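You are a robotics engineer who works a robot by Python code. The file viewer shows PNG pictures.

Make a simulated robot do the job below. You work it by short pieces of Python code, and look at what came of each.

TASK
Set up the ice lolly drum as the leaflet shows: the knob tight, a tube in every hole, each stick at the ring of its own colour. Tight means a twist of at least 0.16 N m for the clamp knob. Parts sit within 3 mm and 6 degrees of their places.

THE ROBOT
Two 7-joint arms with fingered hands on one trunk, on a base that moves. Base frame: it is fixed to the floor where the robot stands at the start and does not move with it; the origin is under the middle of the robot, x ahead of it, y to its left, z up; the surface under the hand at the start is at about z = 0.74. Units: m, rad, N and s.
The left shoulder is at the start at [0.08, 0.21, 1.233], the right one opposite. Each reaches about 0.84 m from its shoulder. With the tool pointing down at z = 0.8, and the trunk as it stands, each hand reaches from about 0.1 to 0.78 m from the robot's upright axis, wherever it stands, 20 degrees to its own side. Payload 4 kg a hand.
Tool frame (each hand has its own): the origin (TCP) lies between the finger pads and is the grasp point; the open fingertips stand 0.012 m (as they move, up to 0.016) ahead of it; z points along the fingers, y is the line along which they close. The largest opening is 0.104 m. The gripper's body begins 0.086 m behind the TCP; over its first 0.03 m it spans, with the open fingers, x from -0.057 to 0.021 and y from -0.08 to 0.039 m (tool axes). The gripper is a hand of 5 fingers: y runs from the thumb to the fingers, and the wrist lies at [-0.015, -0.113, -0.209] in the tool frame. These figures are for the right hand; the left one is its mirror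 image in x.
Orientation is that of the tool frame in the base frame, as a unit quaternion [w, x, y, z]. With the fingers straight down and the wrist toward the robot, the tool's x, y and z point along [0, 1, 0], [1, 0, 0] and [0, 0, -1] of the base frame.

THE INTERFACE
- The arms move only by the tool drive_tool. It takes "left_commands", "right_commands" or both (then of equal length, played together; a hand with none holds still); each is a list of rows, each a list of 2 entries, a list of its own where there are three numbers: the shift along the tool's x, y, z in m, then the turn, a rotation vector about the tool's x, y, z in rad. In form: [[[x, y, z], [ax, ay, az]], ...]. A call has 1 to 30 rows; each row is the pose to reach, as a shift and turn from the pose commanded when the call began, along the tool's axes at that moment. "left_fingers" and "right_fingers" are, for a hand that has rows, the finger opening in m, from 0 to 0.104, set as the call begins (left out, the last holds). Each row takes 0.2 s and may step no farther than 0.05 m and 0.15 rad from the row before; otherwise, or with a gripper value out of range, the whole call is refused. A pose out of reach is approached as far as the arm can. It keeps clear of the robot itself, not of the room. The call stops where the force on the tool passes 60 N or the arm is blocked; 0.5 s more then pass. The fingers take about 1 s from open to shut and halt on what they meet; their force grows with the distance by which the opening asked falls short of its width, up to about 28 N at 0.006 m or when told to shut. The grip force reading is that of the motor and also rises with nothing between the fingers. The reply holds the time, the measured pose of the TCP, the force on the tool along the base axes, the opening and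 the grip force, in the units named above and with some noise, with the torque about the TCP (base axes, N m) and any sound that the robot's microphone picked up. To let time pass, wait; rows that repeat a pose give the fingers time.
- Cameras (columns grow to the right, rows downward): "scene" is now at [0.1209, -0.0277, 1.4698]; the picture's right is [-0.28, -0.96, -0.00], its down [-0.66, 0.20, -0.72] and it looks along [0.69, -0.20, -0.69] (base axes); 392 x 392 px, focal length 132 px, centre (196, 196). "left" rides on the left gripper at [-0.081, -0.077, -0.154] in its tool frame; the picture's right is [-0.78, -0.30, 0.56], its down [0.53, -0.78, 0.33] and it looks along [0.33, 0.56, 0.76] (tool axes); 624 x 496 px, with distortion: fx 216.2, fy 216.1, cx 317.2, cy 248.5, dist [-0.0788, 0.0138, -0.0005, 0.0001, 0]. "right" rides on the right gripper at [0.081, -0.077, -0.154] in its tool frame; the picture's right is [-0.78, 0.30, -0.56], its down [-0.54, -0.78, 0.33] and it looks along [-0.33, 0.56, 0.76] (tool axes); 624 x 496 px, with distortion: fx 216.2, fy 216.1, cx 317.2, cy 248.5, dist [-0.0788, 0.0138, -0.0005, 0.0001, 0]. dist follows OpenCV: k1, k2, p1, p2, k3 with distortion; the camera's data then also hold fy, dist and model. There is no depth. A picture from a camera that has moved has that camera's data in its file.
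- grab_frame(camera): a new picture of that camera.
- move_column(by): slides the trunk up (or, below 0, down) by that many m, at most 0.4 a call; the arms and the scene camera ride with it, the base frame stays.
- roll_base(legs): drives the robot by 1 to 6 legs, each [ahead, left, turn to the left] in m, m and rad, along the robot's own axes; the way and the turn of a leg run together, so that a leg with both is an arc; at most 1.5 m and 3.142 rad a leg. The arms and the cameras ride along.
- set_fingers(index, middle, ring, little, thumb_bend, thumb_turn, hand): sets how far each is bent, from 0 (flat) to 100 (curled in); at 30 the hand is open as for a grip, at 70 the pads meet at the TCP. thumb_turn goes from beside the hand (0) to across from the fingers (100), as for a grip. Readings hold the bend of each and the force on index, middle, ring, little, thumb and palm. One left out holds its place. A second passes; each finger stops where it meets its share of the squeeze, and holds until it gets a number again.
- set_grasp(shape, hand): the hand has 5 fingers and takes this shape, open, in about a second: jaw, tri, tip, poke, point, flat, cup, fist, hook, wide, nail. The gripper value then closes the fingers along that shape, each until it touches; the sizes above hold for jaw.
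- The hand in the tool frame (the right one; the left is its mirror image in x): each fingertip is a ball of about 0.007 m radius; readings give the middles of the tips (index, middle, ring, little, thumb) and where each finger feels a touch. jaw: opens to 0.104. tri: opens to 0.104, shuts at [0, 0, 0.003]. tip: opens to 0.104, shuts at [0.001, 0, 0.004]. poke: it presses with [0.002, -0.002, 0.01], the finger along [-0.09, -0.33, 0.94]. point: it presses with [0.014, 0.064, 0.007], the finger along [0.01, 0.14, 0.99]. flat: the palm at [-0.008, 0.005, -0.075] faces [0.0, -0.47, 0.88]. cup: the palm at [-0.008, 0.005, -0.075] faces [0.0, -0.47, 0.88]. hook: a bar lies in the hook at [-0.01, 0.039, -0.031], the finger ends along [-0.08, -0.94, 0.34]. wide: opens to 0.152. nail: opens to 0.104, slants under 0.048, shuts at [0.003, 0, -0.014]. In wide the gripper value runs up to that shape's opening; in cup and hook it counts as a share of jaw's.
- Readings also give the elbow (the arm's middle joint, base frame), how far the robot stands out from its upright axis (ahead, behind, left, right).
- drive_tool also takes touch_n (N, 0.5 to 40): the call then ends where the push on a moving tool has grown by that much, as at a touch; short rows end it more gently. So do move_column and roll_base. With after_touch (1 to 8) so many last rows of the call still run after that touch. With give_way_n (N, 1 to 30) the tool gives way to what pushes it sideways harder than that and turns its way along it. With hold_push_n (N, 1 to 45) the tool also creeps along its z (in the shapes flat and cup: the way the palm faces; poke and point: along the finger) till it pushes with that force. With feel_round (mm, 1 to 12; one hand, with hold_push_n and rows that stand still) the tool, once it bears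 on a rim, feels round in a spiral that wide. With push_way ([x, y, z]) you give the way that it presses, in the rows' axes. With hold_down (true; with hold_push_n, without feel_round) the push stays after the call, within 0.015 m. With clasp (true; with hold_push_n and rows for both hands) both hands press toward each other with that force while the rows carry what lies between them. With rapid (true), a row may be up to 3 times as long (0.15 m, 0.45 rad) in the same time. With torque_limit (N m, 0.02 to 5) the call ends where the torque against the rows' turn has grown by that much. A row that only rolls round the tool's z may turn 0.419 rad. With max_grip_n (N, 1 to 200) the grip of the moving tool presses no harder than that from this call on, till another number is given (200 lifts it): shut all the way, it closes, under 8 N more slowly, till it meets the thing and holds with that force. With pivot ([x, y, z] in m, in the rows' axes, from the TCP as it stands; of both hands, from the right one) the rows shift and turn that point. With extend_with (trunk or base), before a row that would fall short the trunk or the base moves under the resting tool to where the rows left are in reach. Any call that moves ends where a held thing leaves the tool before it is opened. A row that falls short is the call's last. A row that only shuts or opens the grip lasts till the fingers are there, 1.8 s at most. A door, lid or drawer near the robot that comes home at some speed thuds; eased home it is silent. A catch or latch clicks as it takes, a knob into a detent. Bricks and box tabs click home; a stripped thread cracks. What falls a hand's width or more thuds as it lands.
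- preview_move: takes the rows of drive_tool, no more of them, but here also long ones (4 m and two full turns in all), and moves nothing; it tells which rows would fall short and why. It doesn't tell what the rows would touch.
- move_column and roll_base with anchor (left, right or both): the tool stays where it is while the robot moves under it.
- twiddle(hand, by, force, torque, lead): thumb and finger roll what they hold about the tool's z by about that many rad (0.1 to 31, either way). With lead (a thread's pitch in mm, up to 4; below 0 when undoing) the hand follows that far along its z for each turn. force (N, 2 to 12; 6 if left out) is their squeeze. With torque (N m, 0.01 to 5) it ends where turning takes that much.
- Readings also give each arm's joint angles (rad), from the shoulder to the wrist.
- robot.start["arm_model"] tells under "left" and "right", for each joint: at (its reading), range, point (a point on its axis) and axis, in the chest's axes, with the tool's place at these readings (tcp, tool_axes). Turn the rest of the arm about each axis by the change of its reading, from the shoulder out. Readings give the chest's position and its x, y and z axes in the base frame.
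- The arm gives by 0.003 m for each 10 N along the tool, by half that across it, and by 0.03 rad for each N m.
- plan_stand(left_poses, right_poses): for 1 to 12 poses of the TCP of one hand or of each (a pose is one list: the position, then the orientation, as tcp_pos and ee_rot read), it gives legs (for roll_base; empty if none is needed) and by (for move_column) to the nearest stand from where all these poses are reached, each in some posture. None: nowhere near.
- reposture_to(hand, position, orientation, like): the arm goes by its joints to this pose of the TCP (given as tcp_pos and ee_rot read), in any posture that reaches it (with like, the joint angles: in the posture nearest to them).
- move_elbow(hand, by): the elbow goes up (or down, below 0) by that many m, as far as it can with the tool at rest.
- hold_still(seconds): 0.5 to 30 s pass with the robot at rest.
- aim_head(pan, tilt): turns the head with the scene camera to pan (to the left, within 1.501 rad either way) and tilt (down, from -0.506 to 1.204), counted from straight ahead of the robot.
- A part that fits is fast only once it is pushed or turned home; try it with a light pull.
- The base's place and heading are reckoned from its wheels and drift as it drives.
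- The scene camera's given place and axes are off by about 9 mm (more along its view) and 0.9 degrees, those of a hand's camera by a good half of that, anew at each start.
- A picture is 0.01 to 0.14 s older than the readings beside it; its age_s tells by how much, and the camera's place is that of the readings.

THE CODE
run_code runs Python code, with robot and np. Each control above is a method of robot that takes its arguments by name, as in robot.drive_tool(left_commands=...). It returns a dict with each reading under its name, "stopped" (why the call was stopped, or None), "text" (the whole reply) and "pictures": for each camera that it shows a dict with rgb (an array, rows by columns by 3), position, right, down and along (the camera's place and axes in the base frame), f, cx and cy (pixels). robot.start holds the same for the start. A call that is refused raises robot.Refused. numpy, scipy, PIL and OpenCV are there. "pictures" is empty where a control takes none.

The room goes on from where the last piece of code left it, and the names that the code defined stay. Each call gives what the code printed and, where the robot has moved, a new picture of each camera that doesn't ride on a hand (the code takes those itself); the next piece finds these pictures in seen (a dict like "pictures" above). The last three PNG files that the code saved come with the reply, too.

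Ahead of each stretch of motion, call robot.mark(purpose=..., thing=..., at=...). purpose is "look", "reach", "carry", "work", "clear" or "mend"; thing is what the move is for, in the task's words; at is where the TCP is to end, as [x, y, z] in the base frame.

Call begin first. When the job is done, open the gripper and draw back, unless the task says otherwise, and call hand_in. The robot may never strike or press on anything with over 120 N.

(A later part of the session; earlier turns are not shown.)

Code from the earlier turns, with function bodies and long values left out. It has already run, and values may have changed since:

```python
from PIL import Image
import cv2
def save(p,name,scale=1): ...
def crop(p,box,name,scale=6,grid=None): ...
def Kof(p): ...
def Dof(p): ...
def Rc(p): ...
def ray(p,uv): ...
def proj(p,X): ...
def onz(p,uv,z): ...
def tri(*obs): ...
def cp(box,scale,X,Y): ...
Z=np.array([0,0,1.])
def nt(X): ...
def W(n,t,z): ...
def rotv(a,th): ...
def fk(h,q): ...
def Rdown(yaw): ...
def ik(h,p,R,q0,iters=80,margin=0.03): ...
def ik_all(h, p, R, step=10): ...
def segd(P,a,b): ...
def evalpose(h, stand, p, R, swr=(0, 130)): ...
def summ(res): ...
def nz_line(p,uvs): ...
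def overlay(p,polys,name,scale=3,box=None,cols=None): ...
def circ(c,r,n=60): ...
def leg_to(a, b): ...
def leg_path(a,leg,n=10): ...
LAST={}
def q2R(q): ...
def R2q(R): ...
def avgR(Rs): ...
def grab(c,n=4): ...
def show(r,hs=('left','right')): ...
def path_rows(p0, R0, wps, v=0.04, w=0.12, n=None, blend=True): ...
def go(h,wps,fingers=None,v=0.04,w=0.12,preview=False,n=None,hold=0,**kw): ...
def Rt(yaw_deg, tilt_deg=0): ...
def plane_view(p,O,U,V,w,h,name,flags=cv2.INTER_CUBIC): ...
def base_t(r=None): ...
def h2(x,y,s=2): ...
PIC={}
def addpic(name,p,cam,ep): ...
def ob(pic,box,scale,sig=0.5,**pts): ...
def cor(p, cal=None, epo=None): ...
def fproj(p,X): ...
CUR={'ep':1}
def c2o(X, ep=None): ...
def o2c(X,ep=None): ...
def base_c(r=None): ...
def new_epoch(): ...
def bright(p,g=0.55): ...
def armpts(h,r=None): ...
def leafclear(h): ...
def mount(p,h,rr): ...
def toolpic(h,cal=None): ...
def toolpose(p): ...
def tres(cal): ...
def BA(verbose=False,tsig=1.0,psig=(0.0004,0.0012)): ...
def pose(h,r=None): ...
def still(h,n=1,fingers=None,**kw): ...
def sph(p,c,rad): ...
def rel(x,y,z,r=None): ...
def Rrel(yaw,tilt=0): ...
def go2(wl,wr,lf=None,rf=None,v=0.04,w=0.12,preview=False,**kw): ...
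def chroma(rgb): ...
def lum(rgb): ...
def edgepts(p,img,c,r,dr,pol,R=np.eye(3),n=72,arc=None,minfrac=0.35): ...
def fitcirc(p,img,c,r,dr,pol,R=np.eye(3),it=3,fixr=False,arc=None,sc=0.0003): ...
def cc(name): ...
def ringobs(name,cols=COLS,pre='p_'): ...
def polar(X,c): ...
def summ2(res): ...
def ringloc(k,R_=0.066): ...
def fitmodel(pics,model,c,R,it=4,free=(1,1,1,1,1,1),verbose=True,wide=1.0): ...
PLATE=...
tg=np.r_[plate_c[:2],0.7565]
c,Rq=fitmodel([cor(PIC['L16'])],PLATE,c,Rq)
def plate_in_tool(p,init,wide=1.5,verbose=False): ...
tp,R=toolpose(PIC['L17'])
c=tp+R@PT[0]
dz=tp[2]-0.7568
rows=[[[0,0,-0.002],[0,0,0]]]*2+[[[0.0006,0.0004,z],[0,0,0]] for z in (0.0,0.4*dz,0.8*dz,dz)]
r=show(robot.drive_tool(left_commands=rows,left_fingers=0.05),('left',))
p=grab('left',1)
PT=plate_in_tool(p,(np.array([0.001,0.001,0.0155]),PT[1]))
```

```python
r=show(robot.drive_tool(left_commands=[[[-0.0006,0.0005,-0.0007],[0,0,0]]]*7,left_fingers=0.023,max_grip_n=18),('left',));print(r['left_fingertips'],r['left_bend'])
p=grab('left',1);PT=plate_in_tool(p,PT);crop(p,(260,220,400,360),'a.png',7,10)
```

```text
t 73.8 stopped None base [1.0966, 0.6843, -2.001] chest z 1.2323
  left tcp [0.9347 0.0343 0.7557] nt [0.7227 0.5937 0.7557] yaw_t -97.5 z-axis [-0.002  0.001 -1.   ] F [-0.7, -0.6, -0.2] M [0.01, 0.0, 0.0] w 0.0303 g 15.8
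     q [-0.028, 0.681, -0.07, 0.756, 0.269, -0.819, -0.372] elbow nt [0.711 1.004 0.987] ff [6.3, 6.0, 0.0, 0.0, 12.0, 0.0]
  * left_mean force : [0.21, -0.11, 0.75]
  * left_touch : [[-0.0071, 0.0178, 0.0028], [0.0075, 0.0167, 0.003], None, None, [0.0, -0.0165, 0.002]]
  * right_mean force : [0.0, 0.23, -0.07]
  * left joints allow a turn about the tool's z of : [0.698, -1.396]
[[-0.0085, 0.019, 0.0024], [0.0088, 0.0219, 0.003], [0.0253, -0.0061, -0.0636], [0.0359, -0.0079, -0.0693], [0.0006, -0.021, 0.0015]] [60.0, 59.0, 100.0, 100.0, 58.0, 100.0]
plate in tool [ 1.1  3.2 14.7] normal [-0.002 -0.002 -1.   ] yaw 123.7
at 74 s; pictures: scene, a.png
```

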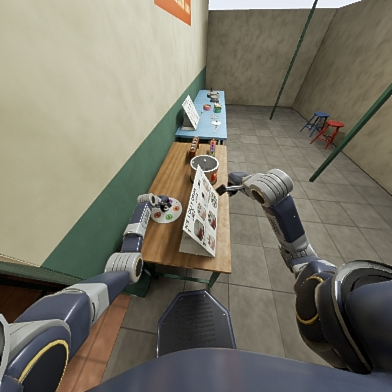

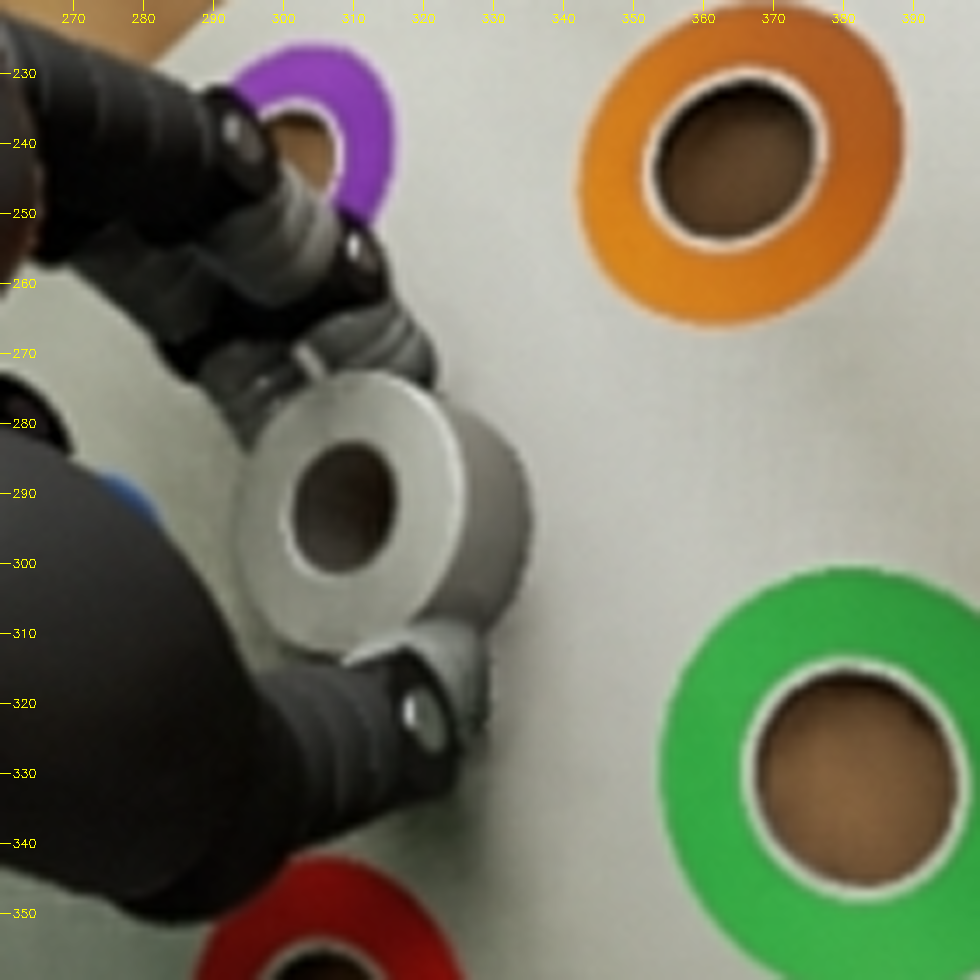

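```python
robot.mark(purpose='carry',thing='the plate with the rings',at=(pose('left',r)[0]+[0,0,0.02]).tolist())
rows=[[[0,0,-z],[0,0,0]] for z in (0.003,0.008,0.014,0.018,0.02,0.02,0.02,0.02)]
r=show(robot.drive_tool(left_commands=rows),('left',));print(r['left_fingertips'],r['left_bend'])
p=grab('left',1);PT=plate_in_tool(p,PT);crop(p,(260,220,400,360),'a.png',7,10)
```

```text
t 76.4 stopped None base [1.0966, 0.6843, -2.001] chest z 1.2322
  left tcp [0.935  0.0363 0.7759] nt [0.7218 0.5955 0.7759] yaw_t -97.6 z-axis [ 0.001  0.002 -1.   ] F [-0.1, 0.8, -4.0] M [-0.01, 0.02, -0.01] w 0.0247 g 7.7
     q [-0.024, 0.677, -0.072, 0.829, 0.255, -0.887, -0.351] elbow nt [0.713 1.007 0.986] ff [3.1, 3.1, 0.0, 0.1, 5.8, 0.1]
  * left_mean force : [-0.07, -0.15, -3.96]
  * left_touch : [[-0.0064, 0.0153, 0.0039], [0.0043, 0.0184, 0.0099], None, None, [-0.0002, -0.017, 0.003]]
  * right_mean force : [0.19, 0.39, 0.0]
  * left joints allow a turn about the tool's z of : [0.698, -1.396]
[[-0.0074, 0.0179, 0.004], [0.0089, 0.02, 0.0036], [0.0247, -0.0049, -0.0668], [0.0367, -0.0054, -0.0712], [-0.0005, -0.0201, 0.0028]] [62.0, 60.0, 100.0, 100.0, 61.0, 100.0]
plate in tool [ 1.3  2.3 18.4] normal [ 0.118  0.025 -0.993] yaw 123.7
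at 77 s; pictures: scene, a.png
```

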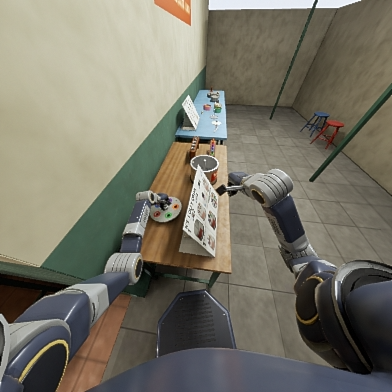

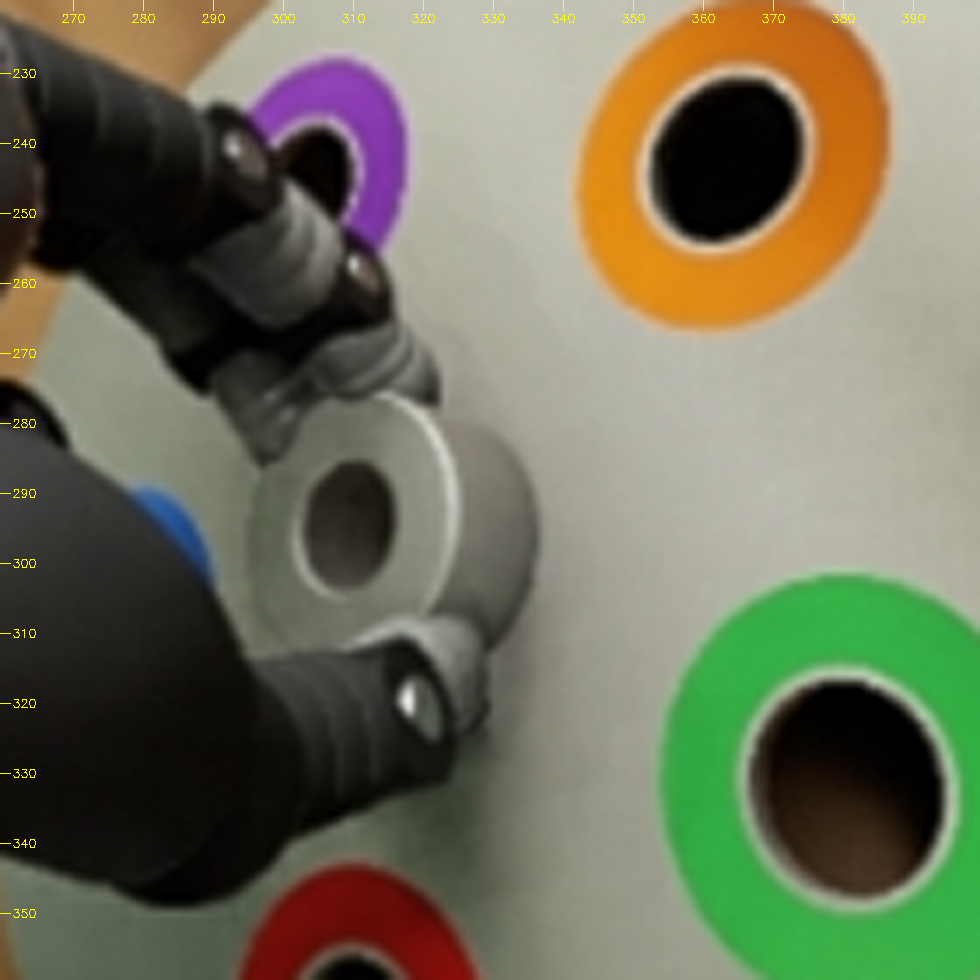

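```python
p=grab('left',1);PT=plate_in_tool(p,PT,wide=2)
tp,R=toolpose(p);dz=tp[2]-PT[0][2]-0.7413;print(dz)
robot.mark(purpose='mend',thing='the plate with the rings',at=(tp-[0,0,max(dz,0)]).tolist())
if dz>0.002:
    r=show(robot.drive_tool(left_commands=[[[0,0,dz*s],[0,0,0]] for s in (0.3,0.65,0.9,1.0)]),('left',));print(r['left_fingertips'],r['left_bend'])
p=grab('left',1);PT=plate_in_tool(p,PT,wide=2);crop(p,(260,220,400,360),'a.png',7,10)
```

```text
plate in tool [ 1.2  1.9 33.4] normal [-0.05  -0.059 -0.997] yaw 123.3
0.0013196713587919628
plate in tool [ 0.9  1.8 34.9] normal [-0.003 -0.001 -1.   ] yaw 123.1
at 79 s; pictures: a.png
```

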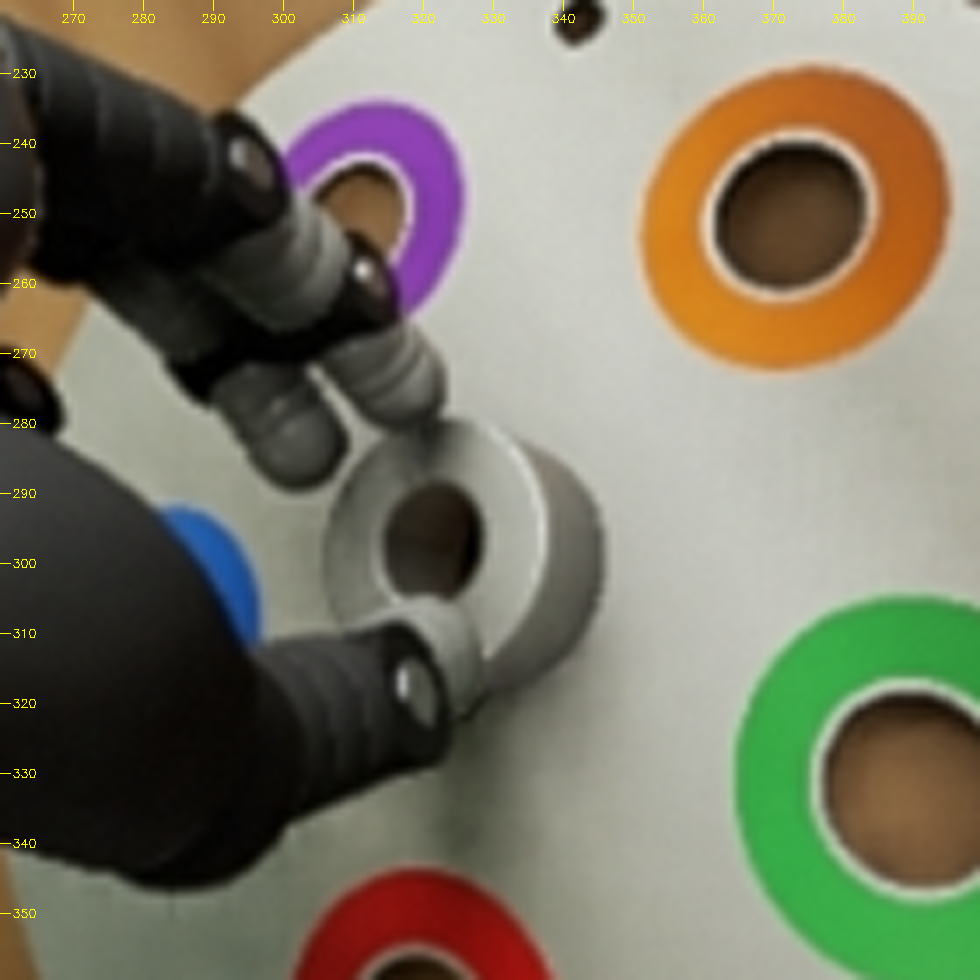

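```python
tp,R=toolpose(p);c=tp+R@PT[0];dz=PT[0][2]-0.0152
robot.mark(purpose='mend',thing='the plate with the rings',at=[c[0],c[1],0.7565])
dx,dy=PT[0][0]-0.0012,PT[0][1]-0.0022
rows=[[[dx*s,dy*s,z*dz],[0,0,0]] for s,z in ((0,0),(0.3,0.05),(0.7,0.35),(1,0.7),(1,0.92),(1,1))]
r=show(robot.drive_tool(left_commands=rows,left_fingers=0.048),('left',))
p=grab('left',1);PT=plate_in_tool(p,(np.array([0.001,0.002,0.015]),PT[1]));crop(p,(260,220,400,360),'a.png',7,10)
```

```text
t 81.4 stopped None base [1.0966, 0.6843, -2.001] chest z 1.2323
  left tcp [0.9347 0.0346 0.7567] nt [0.7226 0.5939 0.7567] yaw_t -97.6 z-axis [ 0.001  0.002 -1.   ] F [-0.6, 0.6, 0.2] M [-0.01, 0.0, 0.0] w 0.0445 g 0.0
     q [-0.028, 0.681, -0.07, 0.759, 0.269, -0.824, -0.372] elbow nt [0.711 1.005 0.988] ff [0.0, 0.1, 0.0, 0.1, 0.0, 0.0]
  * left joints allow a turn about the tool's z of : [0.698, -1.396]
plate in tool [ 1.6  1.4 15.9] normal [ 0.    -0.001 -1.   ] yaw 123.1
at 82 s; pictures: scene, a.png
```

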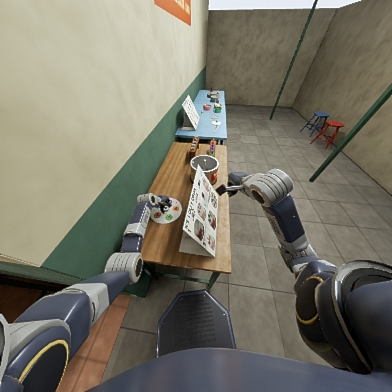

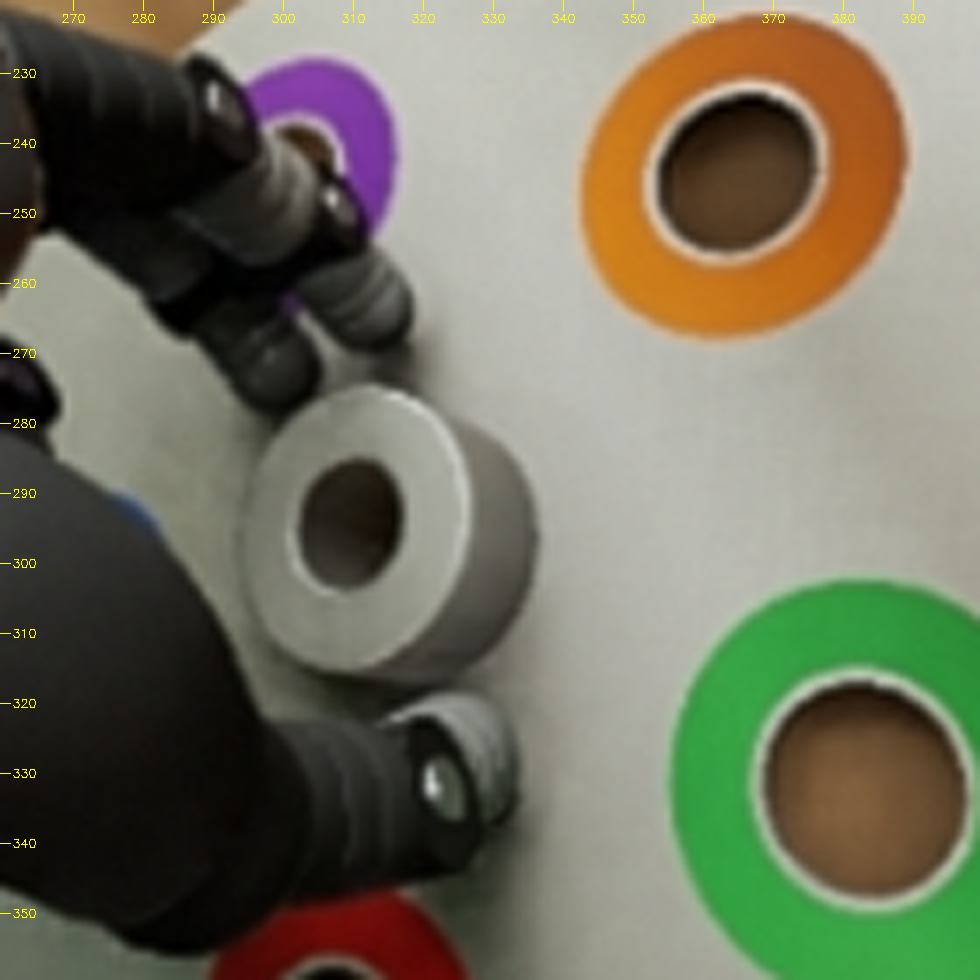

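```python
LOG=[]
def logit(r,h='left',pic=True):
    LAST['r']=r
    LOG.append((r,robot.grab_frame(camera=h)['pictures'][h] if pic else None))
logit(robot.drive_tool(left_commands=[[[0,-0.0005,0.0012],[0,0,0]]]*6,left_fingers=0.014,max_grip_n=17))
robot.mark(purpose='carry',thing='the plate with the rings',at=[c[0],c[1],0.764])
logit(robot.drive_tool(left_commands=[[[0,0,-z],[0,0,0]] for z in (0.002,0.005,0.008,0.009)]))
for i in range(4):
    r=robot.hold_still(seconds=1.0);logit(r)
    if r['left_mean force'][2]>-2: break
def rep(LOG,PT):
    for r,p in LOG:
        print(r['t'],r['stopped'],'z',r['left_tcp_pos'][2],'Fz',r.get('left_mean force',r['left_contact_force'])[2],'w',r['left_gripper_width'],'g',r['left_gripper_force'],r['left_finger forces'],r['left_bend'])
        print('   tips',(np.array(r['left_fingertips'])[[0,1,4]]*1e3).round(1).tolist(),'touch',[None if t is None else (np.array(t)*1e3).round(1).tolist() for t in r.get('left_touch',[])])
        if p is not None: PT=plate_in_tool(p,PT,wide=2)
    return PT
PT=rep(LOG,PT)
Image.fromarray(np.concatenate([cv2.resize(p['rgb'][240:345,275:355],None,fx=4,fy=4,interpolation=cv2.INTER_CUBIC) for r,p in LOG],1)).save('a.png')
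```

```text
85.3 None z 0.7556 Fz 2.55 w 0.0302 g 16.7 [7.1, 7.2, 0.1, 0.1, 19.7, 0.0] [59.0, 59.0, 100.0, 100.0, 58.0, 100.0]
   tips [[-9.0, 22.3, 2.6], [9.2, 22.0, 3.2], [0.1, -22.3, 3.1]] touch [[-7.5, 17.9, 4.1], [7.0, 17.8, 3.4], None, None, [-0.3, -18.5, 4.3]]
plate in tool [ 1.1  3.5 14.5] normal [-0.001 -0.003 -1.   ] yaw 123.2
86.9 None z 0.7628 Fz -3.7 w 0.0261 g 17.1 [6.4, 6.0, 0.1, 0.0, 12.2, 0.1] [60.0, 59.0, 100.0, 100.0, 60.0, 100.0]
   tips [[-7.7, 19.7, 4.3], [10.7, 21.5, 4.1], [0.7, -18.0, 1.8]] touch [[-8.0, 17.9, 3.7], [6.8, 19.3, 10.6], None, None, [0.9, -15.5, 1.7]]
plate in tool [ 1.9  3.9 15.5] normal [ 0.023  0.041 -0.999] yaw 123.3
88.2 None z 0.7627 Fz -3.86 w 0.0251 g 17.2 [6.6, 6.8, 0.1, 0.1, 13.0, 0.1] [60.0, 60.0, 100.0, 100.0, 61.0, 100.0]
   tips [[-8.7, 19.4, 4.1], [10.7, 21.5, 4.1], [-0.1, -18.0, 2.5]] touch [[-7.3, 17.8, 4.6], [5.9, 18.4, 9.7], None, None, [0.3, -16.0, 2.9]]
plate in tool [ 1.6  4.  15.7] normal [ 0.034  0.038 -0.999] yaw 122.9
89.6 None z 0.7626 Fz -3.93 w 0.0251 g 17.1 [6.3, 6.3, 0.0, 0.1, 12.8, 0.0] [61.0, 60.0, 100.0, 100.0, 61.0, 100.0]
   tips [[-10.0, 19.6, 3.9], [10.7, 21.5, 4.1], [-0.1, -18.0, 2.5]] touch [[-8.0, 17.9, 4.1], [5.2, 19.1, 9.5], None, None, [0.0, -16.0, 2.0]]
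plate in tool [ 1.4  3.8 15.9] normal [ 0.041  0.042 -0.998] yaw 123.7
91.0 None z 0.7626 Fz -3.65 w 0.0251 g 17.3 [6.4, 6.4, 0.0, 0.0, 12.7, 0.0] [61.0, 60.0, 100.0, 100.0, 61.0, 100.0]
   tips [[-10.0, 19.6, 3.9], [10.7, 21.5, 4.1], [-0.1, -18.0, 2.5]] touch [[-7.7, 17.9, 4.1], [6.1, 18.8, 9.9], None, None, [0.6, -15.9, 2.5]]
plate in tool [ 1.4  3.8 15.8] normal [ 0.041  0.042 -0.998] yaw 123.6
92.4 None z 0.7626 Fz -3.41 w 0.0261 g 16.5 [8.5, 8.2, 0.1, 0.1, 13.8, 0.0] [62.0, 60.0, 100.0, 100.0, 61.0, 100.0]
   tips [[-8.8, 18.1, 3.8], [7.8, 20.8, 3.1], [1.2, -19.0, 3.4]] touch [[-8.0, 17.4, 3.2], [3.5, 18.7, 9.8], None, None, [1.7, -17.0, 3.5]]
plate in tool [ 0.9  3.2 15.5] normal [ 0.061  0.017 -0.998] yaw 126.0
at 93 s; pictures: scene, a.png
```

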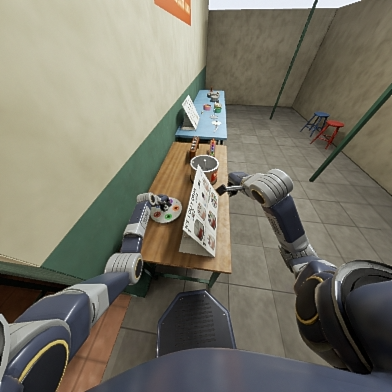

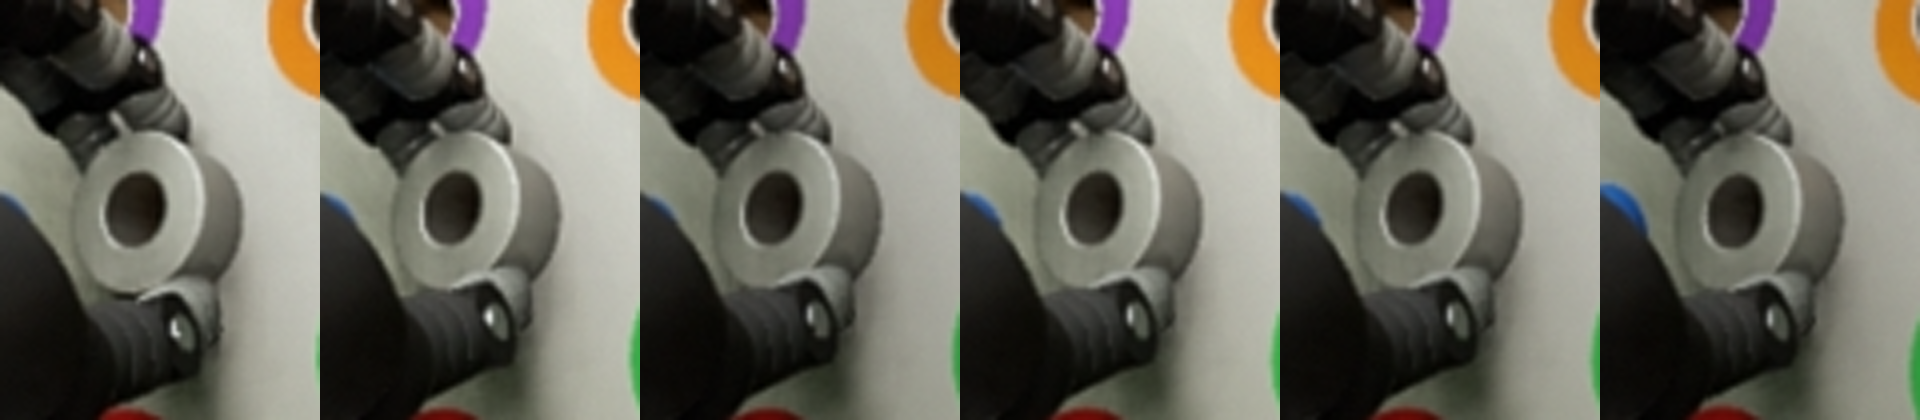

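```python
LOG=[]
logit(robot.hold_still(seconds=0.5))
PT=rep(LOG,PT)
crop(LOG[-1][1],(260,220,400,360),'a.png',7,10)
```

```text
95.2 None z 0.7627 Fz -3.52 w 0.0263 g 16.4 [8.5, 7.9, 0.0, 0.1, 13.4, 0.1] [62.0, 60.0, 100.0, 100.0, 61.0, 100.0]
   tips [[-9.4, 19.1, 2.9], [7.7, 20.3, 2.5], [0.1, -19.0, 2.4]] touch [[-7.8, 16.9, 3.4], [4.3, 17.6, 9.8], None, None, [0.7, -17.7, 3.0]]
plate in tool [ 0.4  3.1 15.5] normal [ 0.063  0.013 -0.998] yaw 124.1
at 96 s; pictures: scene, a.png
```

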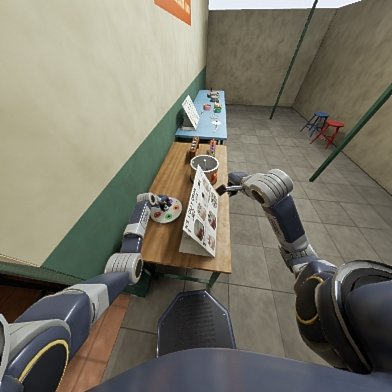

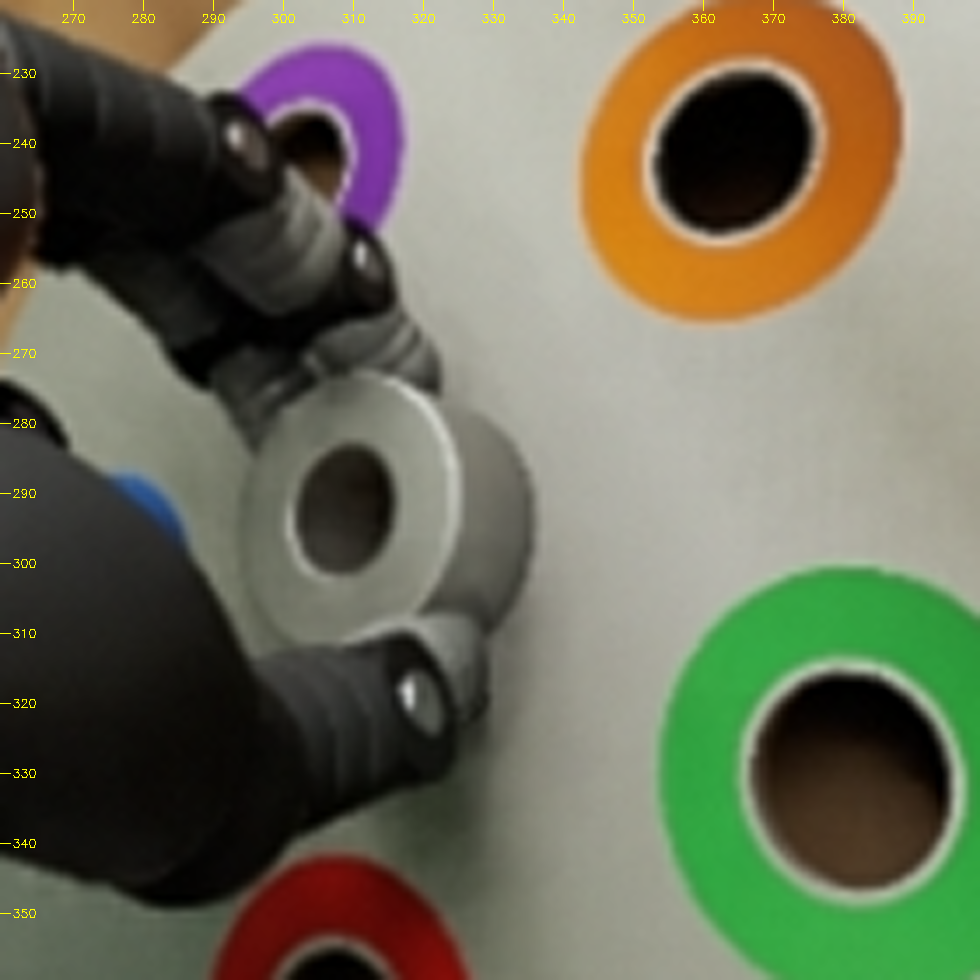

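```python
LOG=[]
logit(robot.drive_tool(left_commands=[[[0,0,-z],[0,0,0]] for z in (0.003,0.008,0.013,0.016)],max_grip_n=15))
for i in range(3):
    r=robot.hold_still(seconds=1.5);logit(r)
    if r['left_mean force'][2]>-2: break
PT=rep(LOG,PT)
Image.fromarray(np.concatenate([cv2.resize(p['rgb'][240:345,275:355],None,fx=4,fy=4,interpolation=cv2.INTER_CUBIC) for r,p in LOG],1)).save('a.png')
```

```text
98.8 None z 0.7798 Fz -3.5 w 0.0259 g 15.0 [6.7, 6.9, 0.0, 0.1, 11.5, 0.0] [61.0, 60.0, 100.0, 100.0, 61.0, 100.0]
   tips [[-8.2, 19.3, 3.5], [9.0, 19.1, 3.3], [0.1, -19.0, 2.4]] touch [[-7.1, 17.1, 3.3], [4.8, 17.4, 9.0], None, None, [0.2, -17.2, 2.7]]
plate in tool [ 0.9  3.1 16. ] normal [ 0.104  0.025 -0.994] yaw 122.8
100.4 None z 0.7797 Fz -3.73 w 0.0253 g 15.2 [6.7, 7.0, 0.0, 0.1, 11.5, 0.0] [61.0, 60.0, 100.0, 100.0, 61.0, 100.0]
   tips [[-8.2, 19.3, 3.5], [9.0, 19.1, 3.3], [0.1, -19.0, 2.4]] touch [[-7.9, 16.4, 3.2], [5.3, 18.1, 9.7], None, None, [0.0, -17.5, 2.9]]
plate in tool [ 1.   3.1 16. ] normal [ 0.102  0.025 -0.994] yaw 122.8
102.2 None z 0.7797 Fz -3.75 w 0.0253 g 15.3 [6.6, 7.1, 0.0, 0.1, 11.5, 0.0] [61.0, 60.0, 100.0, 100.0, 61.0, 100.0]
   tips [[-8.2, 19.3, 3.5], [9.0, 19.1, 3.3], [1.1, -18.1, 3.1]] touch [[-7.0, 17.1, 2.6], [4.7, 17.2, 10.4], None, None, [0.9, -17.1, 3.0]]
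plate in tool [ 1.2  3.  15.9] normal [ 0.105  0.028 -0.994] yaw 123.6
104.1 None z 0.7797 Fz -3.82 w 0.0253 g 15.2 [6.6, 7.1, 0.0, 0.0, 11.6, 0.1] [61.0, 60.0, 100.0, 100.0, 61.0, 100.0]
   tips [[-8.2, 19.3, 3.5], [9.0, 19.1, 3.3], [1.1, -18.1, 3.1]] touch [[-6.6, 16.5, 3.7], [5.0, 17.7, 9.8], None, None, [0.9, -17.0, 2.5]]
plate in tool [ 1.2  3.  15.9] normal [ 0.103  0.028 -0.994] yaw 123.6
at 104 s; pictures: scene, a.png
```

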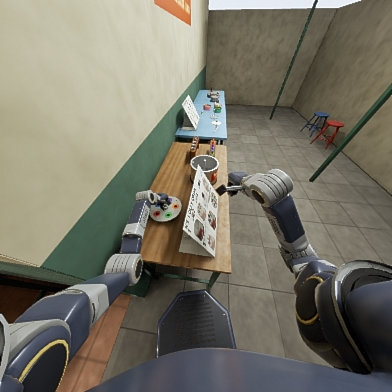

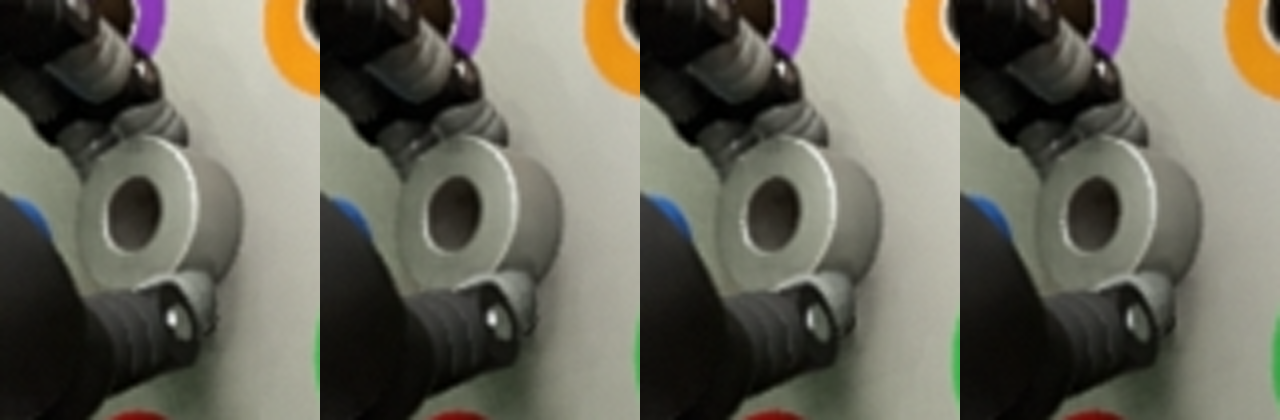

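```python
def tool_for_plate(c,yaw_odo,PT_):
    Rw=rotv(Z,yaw_odo);R=Rw@PT_[1].T;return np.array(c)-R@PT_[0],R
tp,R=pose('left');c=tp+R@PT[0];Rw=R@PT[1];y0=np.arctan2(Rw[1,0],Rw[0,0]);hd=LAST['r']['robot x, y, heading'][2]
y1=hd+np.radians(-8)   # plate's pin hole ahead, as at the drum later
y1=y0+((y1-y0+np.pi)%(2*np.pi)-np.pi);print(np.degrees(y1-y0))
wps=[tool_for_plate(c+[0,0,0.06],y0+0.1*(y1-y0),PT),tool_for_plate(rel(0.47,0.165,0.94),y1,PT)]
print(nt(o2c(rel(0.47,0.165,0.94))))
go('left',wps,v=0.025,w=0.07,preview=True)
```

```text
45.79752234423204
[0.7223 0.7793 0.94  ]
15 every row is in reach
left fingertips at the last pose, as now bent (base frame): [[1.04, 0.173, 0.952], [1.057, 0.172, 0.953], [1.065, 0.199, 1.023], [1.075, 0.2, 1.029], [1.047, 0.211, 0.951]]
at 107 s; pictures: scene
```

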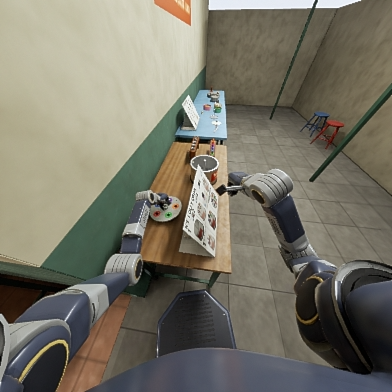

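```python
robot.mark(purpose='carry',thing='the plate with the rings',at=(wps[-1][0]+[0,0,0.13]).tolist())
LOG=[]
r=go('left',wps,v=0.025,w=0.07);logit(r)
if r['stopped'] is None and r['left_gripper_force']>10:
    r=show(robot.move_column(by=0.13));logit(r)
PT=rep(LOG,PT)
```

```text
t 111.0 stopped None base [1.0966, 0.6843, -2.001] chest z 1.2334
  left tcp [1.0481 0.1909 0.9544] nt [0.7181 0.787  0.9544] yaw_t -51.4 z-axis [ 0.104 -0.031 -0.994] F [-0.7, -0.1, -4.8] M [0.01, 0.04, -0.02] w 0.0262 g 15.3
     q [-0.25, 0.365, -0.12, 1.941, -0.52, -1.829, 0.536] elbow nt [0.677 1.089 0.945] ff [6.2, 6.7, 0.1, 0.0, 11.5, 0.0]
  * left_touch : [[-0.0071, 0.0163, 0.0029], [0.0046, 0.018, 0.0099], None, None, [0.0001, -0.016, 0.0032]]
  * left joints allow a turn about the tool's z of : [4.363, -2.793]
t 113.5 stopped None base [1.0966, 0.6844, -2.001] chest z 1.3619
  left tcp [1.0473 0.1901 1.084 ] nt [0.7179 0.7859 1.084 ] yaw_t -51.5 z-axis [ 0.104 -0.029 -0.994] F [-0.7, 1.2, -3.9] M [0.01, -0.01, 0.04] w 0.0253 g 14.9
     q [-0.246, 0.367, -0.122, 1.941, -0.518, -1.831, 0.534] elbow nt [0.681 1.084 1.075] ff [4.6, 7.4, 0.1, 0.0, 11.6, 0.0]
  right tcp [0.7252 0.3363 1.1997] nt [0.3731 0.707  1.1997] yaw_t -77.7 z-axis [-0.084 -0.187 -0.979] F [0.4, -0.2, -0.5] M [0.0, 0.0, 0.0] w 0.0 g 12.2
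     q [0.744, 0.796, -0.895, 2.208, 0.403, -1.803, 0.555] elbow nt [0.149 0.911 1.145] ff [0.0, 0.0, 0.0, 0.0, 0.0, 0.0]
  * left_touch : [[-0.0066, 0.0174, 0.0043], [0.0063, 0.0187, 0.0082], None, None, [0.0012, -0.0166, 0.0034]]
111.0 None z 0.9544 Fz -4.8 w 0.0262 g 15.3 [6.2, 6.7, 0.1, 0.0, 11.5, 0.0] [62.0, 60.0, 100.0, 100.0, 61.0, 100.0]
   tips [[-8.2, 19.3, 3.5], [8.6, 19.5, 2.9], [0.1, -19.3, 3.5]] touch [[-7.1, 16.3, 2.9], [4.6, 18.0, 9.9], None, None, [0.1, -16.0, 3.2]]
plate in tool [ 0.2  2.9 16.3] normal [ 0.166  0.033 -0.986] yaw 122.7
113.5 None z 1.084 Fz -3.9 w 0.0253 g 14.9 [4.6, 7.4, 0.1, 0.0, 11.6, 0.0] [61.0, 60.0, 100.0, 100.0, 61.0, 100.0]
   tips [[-7.6, 19.5, 4.3], [10.4, 19.8, 2.9], [0.8, -19.4, 2.7]] touch [[-6.6, 17.4, 4.3], [6.3, 18.7, 8.2], None, None, [1.2, -16.6, 3.4]]
plate in tool [ 1.3  3.  16.7] normal [ 0.128  0.06  -0.99 ] yaw 124.1
at 114 s; pictures: scene
```

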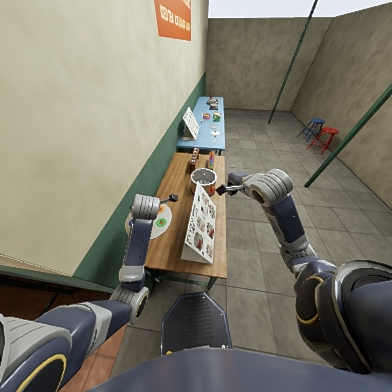

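```python
a=base_c();mid=(-0.12,1.12,-0.6);WS=(-0.14,0.08,0.0)
legs=[leg_to(a,mid),leg_to(mid,WS)]
for s_,lg in zip([a,mid],legs):
    for q in leg_path(s_,lg,5):
        print(q.round(2),'leg',np.hypot(q[0]-0.34,q[1]-0.87).round(2),'plate',(q[:2]+rotv(Z,q[2])[:2,:2]@[0.47,0.165]).round(2))
robot.mark(purpose='carry',thing='the plate with the rings',at=c2o(W(0.33,0.245,1.08)).tolist())
LOG=[]
r=show(robot.roll_base(legs=legs));e=new_epoch()
for n_,c_ in [('L20','left'),('R20','right'),('S20','scene')]: addpic(n_,grab(c_,1),c_,e)
print(base_c());PT=plate_in_tool(PIC['L20'],PT,wide=2)
save(PIC['R20'],'a.png',2);save(PIC['L20'],'b.png',2);save(PIC['S20'],'c.png',3)
```

```text
[ 0.34  1.22 -1.19] leg 0.35 plate [0.66 0.84]
[ 0.22  1.22 -1.04] leg 0.37 plate [0.6 0.9]
[ 0.1  1.2 -0.9] leg 0.41 plate [0.52 0.94]
[-0.01  1.17 -0.75] leg 0.46 plate [0.44 0.97]
[-0.12  1.12 -0.6 ] leg 0.52 plate [0.36 0.99]
[-0.17  0.92 -0.48] leg 0.52 plate [0.32 0.85]
[-0.2   0.71 -0.36] leg 0.57 plate [0.29 0.7 ]
[-0.21  0.5  -0.24] leg 0.66 plate [0.29 0.54]
[-0.19  0.29 -0.12] leg 0.79 plate [0.3  0.39]
[-0.14  0.08  0.  ] leg 0.92 plate [0.33 0.24]
t 122.8 stopped None base [-0.1111, 0.1835, -0.723] chest z 1.3614
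  left tcp [ 0.3482 -0.0028  1.0844] nt [0.2787 0.2088 1.0844] yaw_t 22.0 z-axis [ 0.058  0.089 -0.994] F [0.1, -0.7, -3.8] M [0.01, 0.01, -0.01] w 0.0256 g 15.4
     q [-0.246, 0.368, -0.122, 1.941, -0.518, -1.833, 0.534] elbow nt [-0.02   0.252  1.073] ff [4.9, 7.2, 0.1, 0.1, 12.1, 0.0]
  right tcp [ 0.1146 -0.2696  1.2009] nt [ 0.2545 -0.145   1.2009] yaw_t -4.2 z-axis [ 0.155 -0.135 -0.979] F [0.0, 0.0, -0.5] M [0.01, 0.0, 0.01] w 0.0 g 12.3
     q [0.742, 0.799, -0.892, 2.208, 0.407, -1.806, 0.557] elbow nt [-0.005 -0.298  1.143] ff [0.1, 0.0, 0.1, 0.0, 0.0, 0.1]
  * left_touch : [[-0.0081, 0.0167, 0.0026], [0.0065, 0.0182, 0.0088], None, None, [0.0003, -0.0162, 0.0033]]
[-0.1903  0.0605 -0.06  ]
plate in tool [ 1.   3.2 16.7] normal [ 0.14   0.053 -0.989] yaw 123.6
at 124 s; pictures: scene, a.png, b.png, c.png
```

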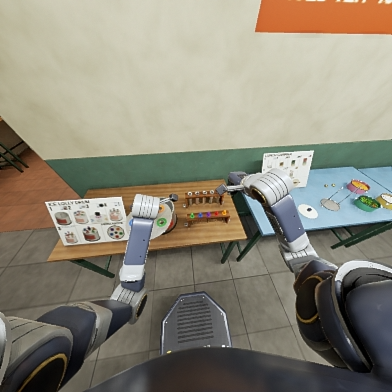

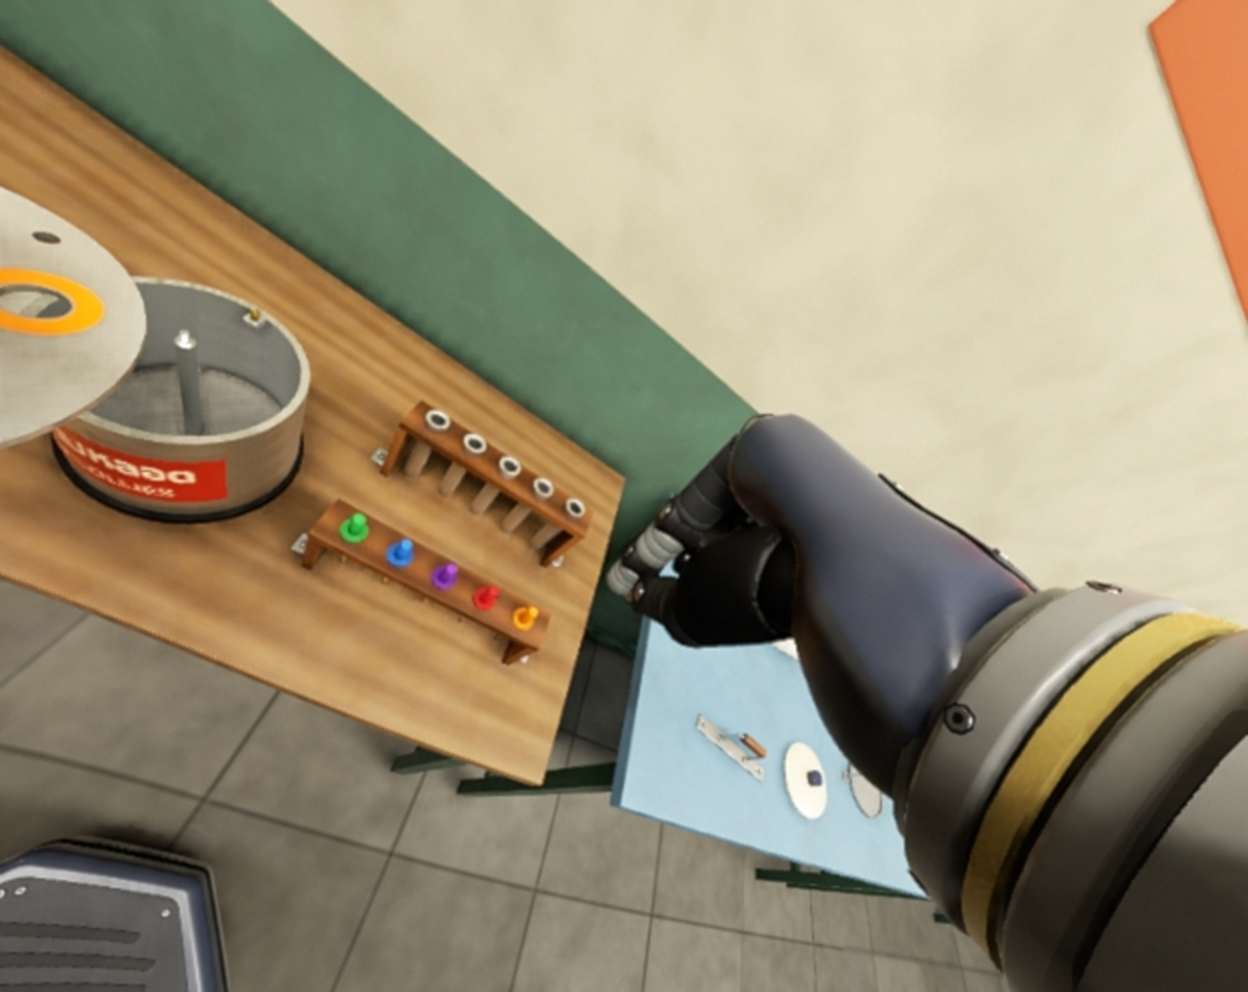

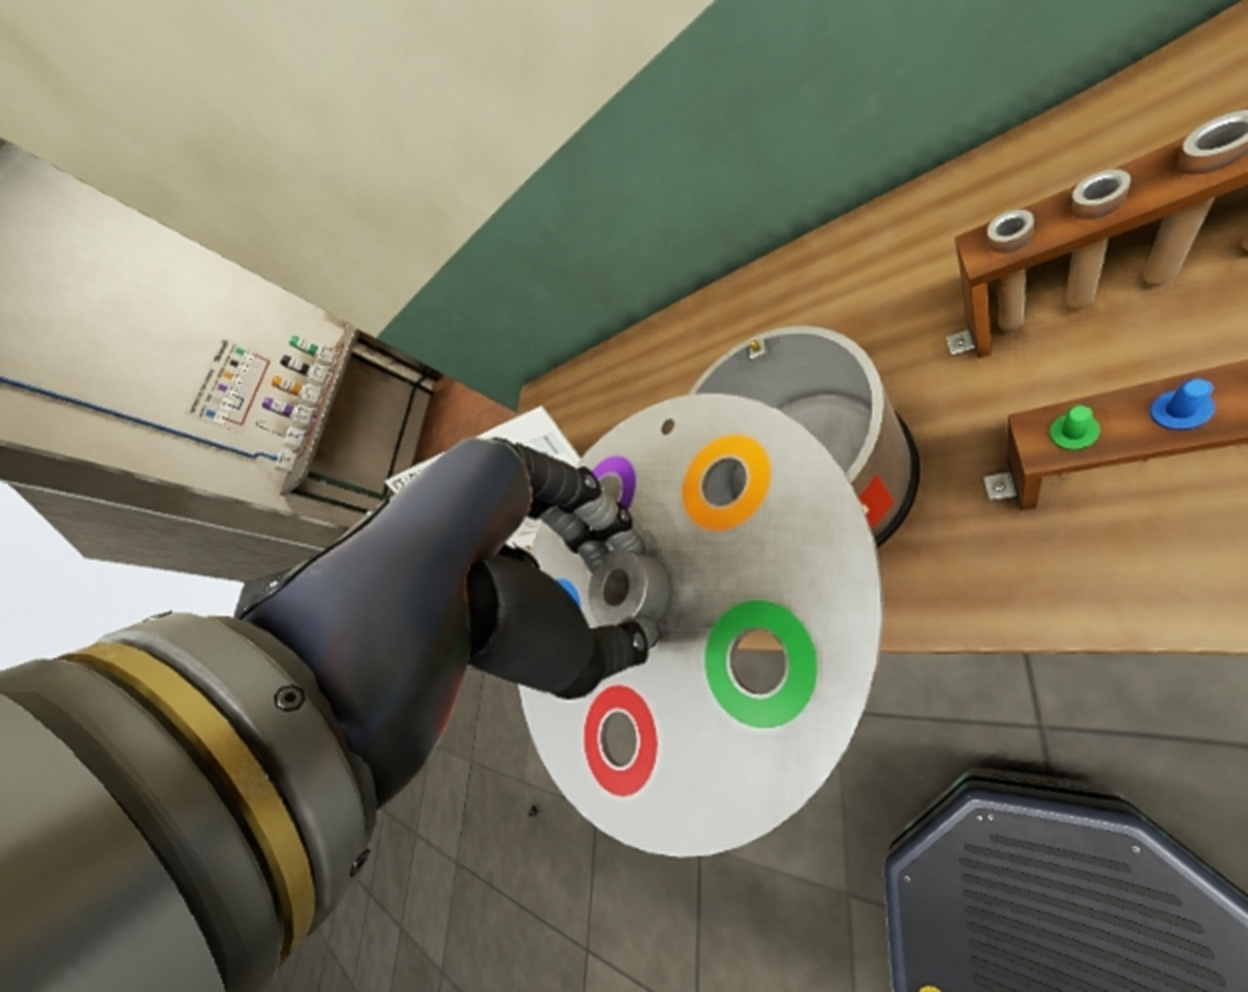

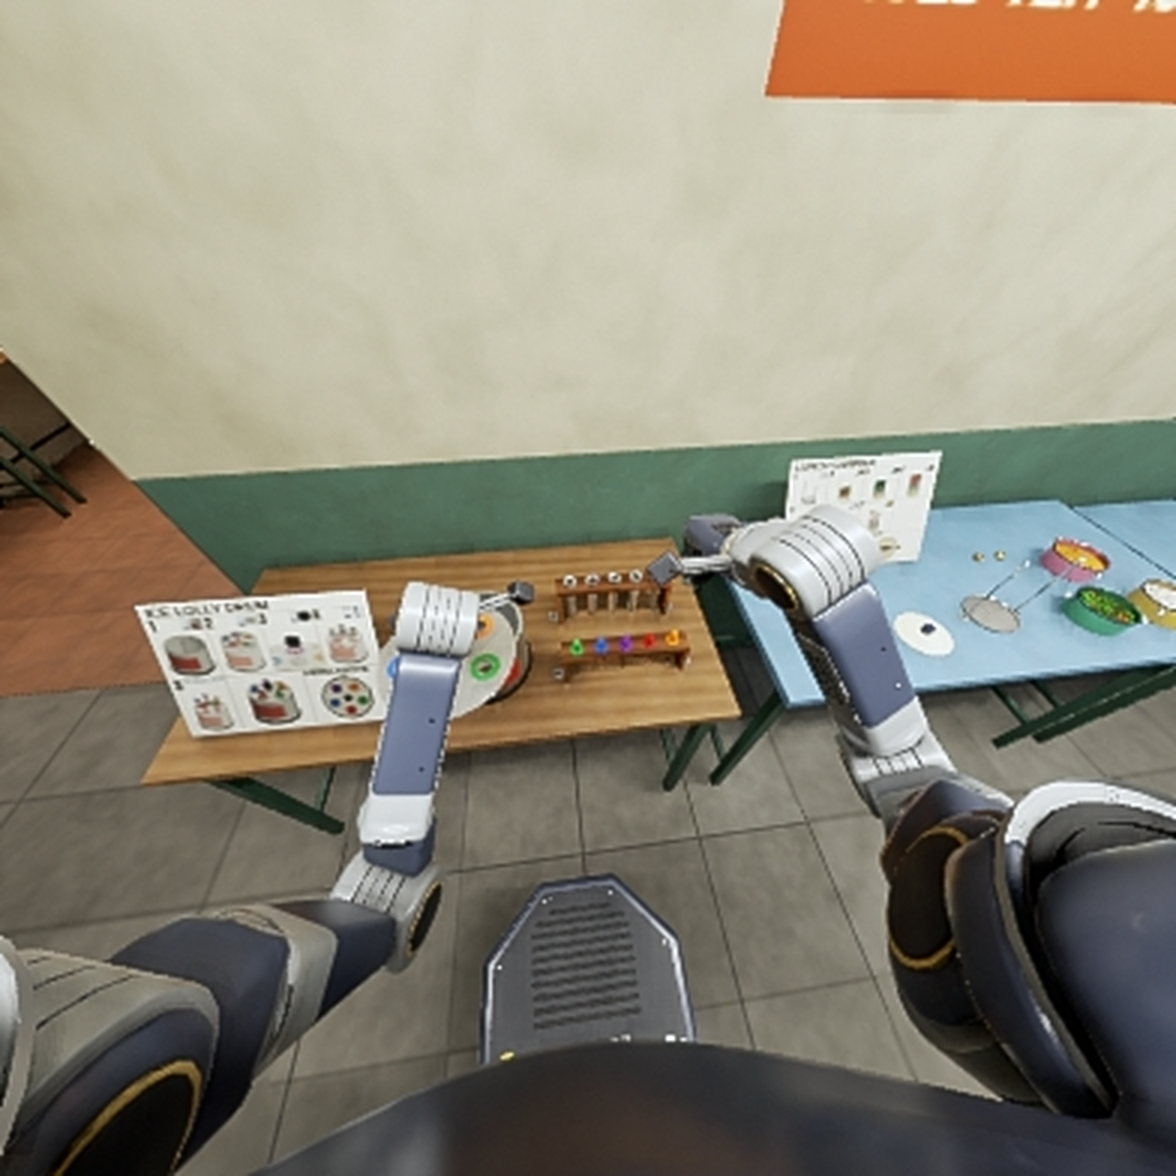

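```python
print('knob on floor',nt(o2c(onz(cor(PIC['L20']),h2(533,811),0.015))))
crop(PIC['R20'],(20,130,320,340),'a.png',5,10);crop(PIC['L20'],(335,45,624,280),'b.png',5,10);crop(PIC['L20'],(245,385,290,425),'c.png',12,10)
```

```text
knob on floor [-0.2501  1.5471  0.015 ]
at 124 s; pictures: a.png, b.png, c.png
```

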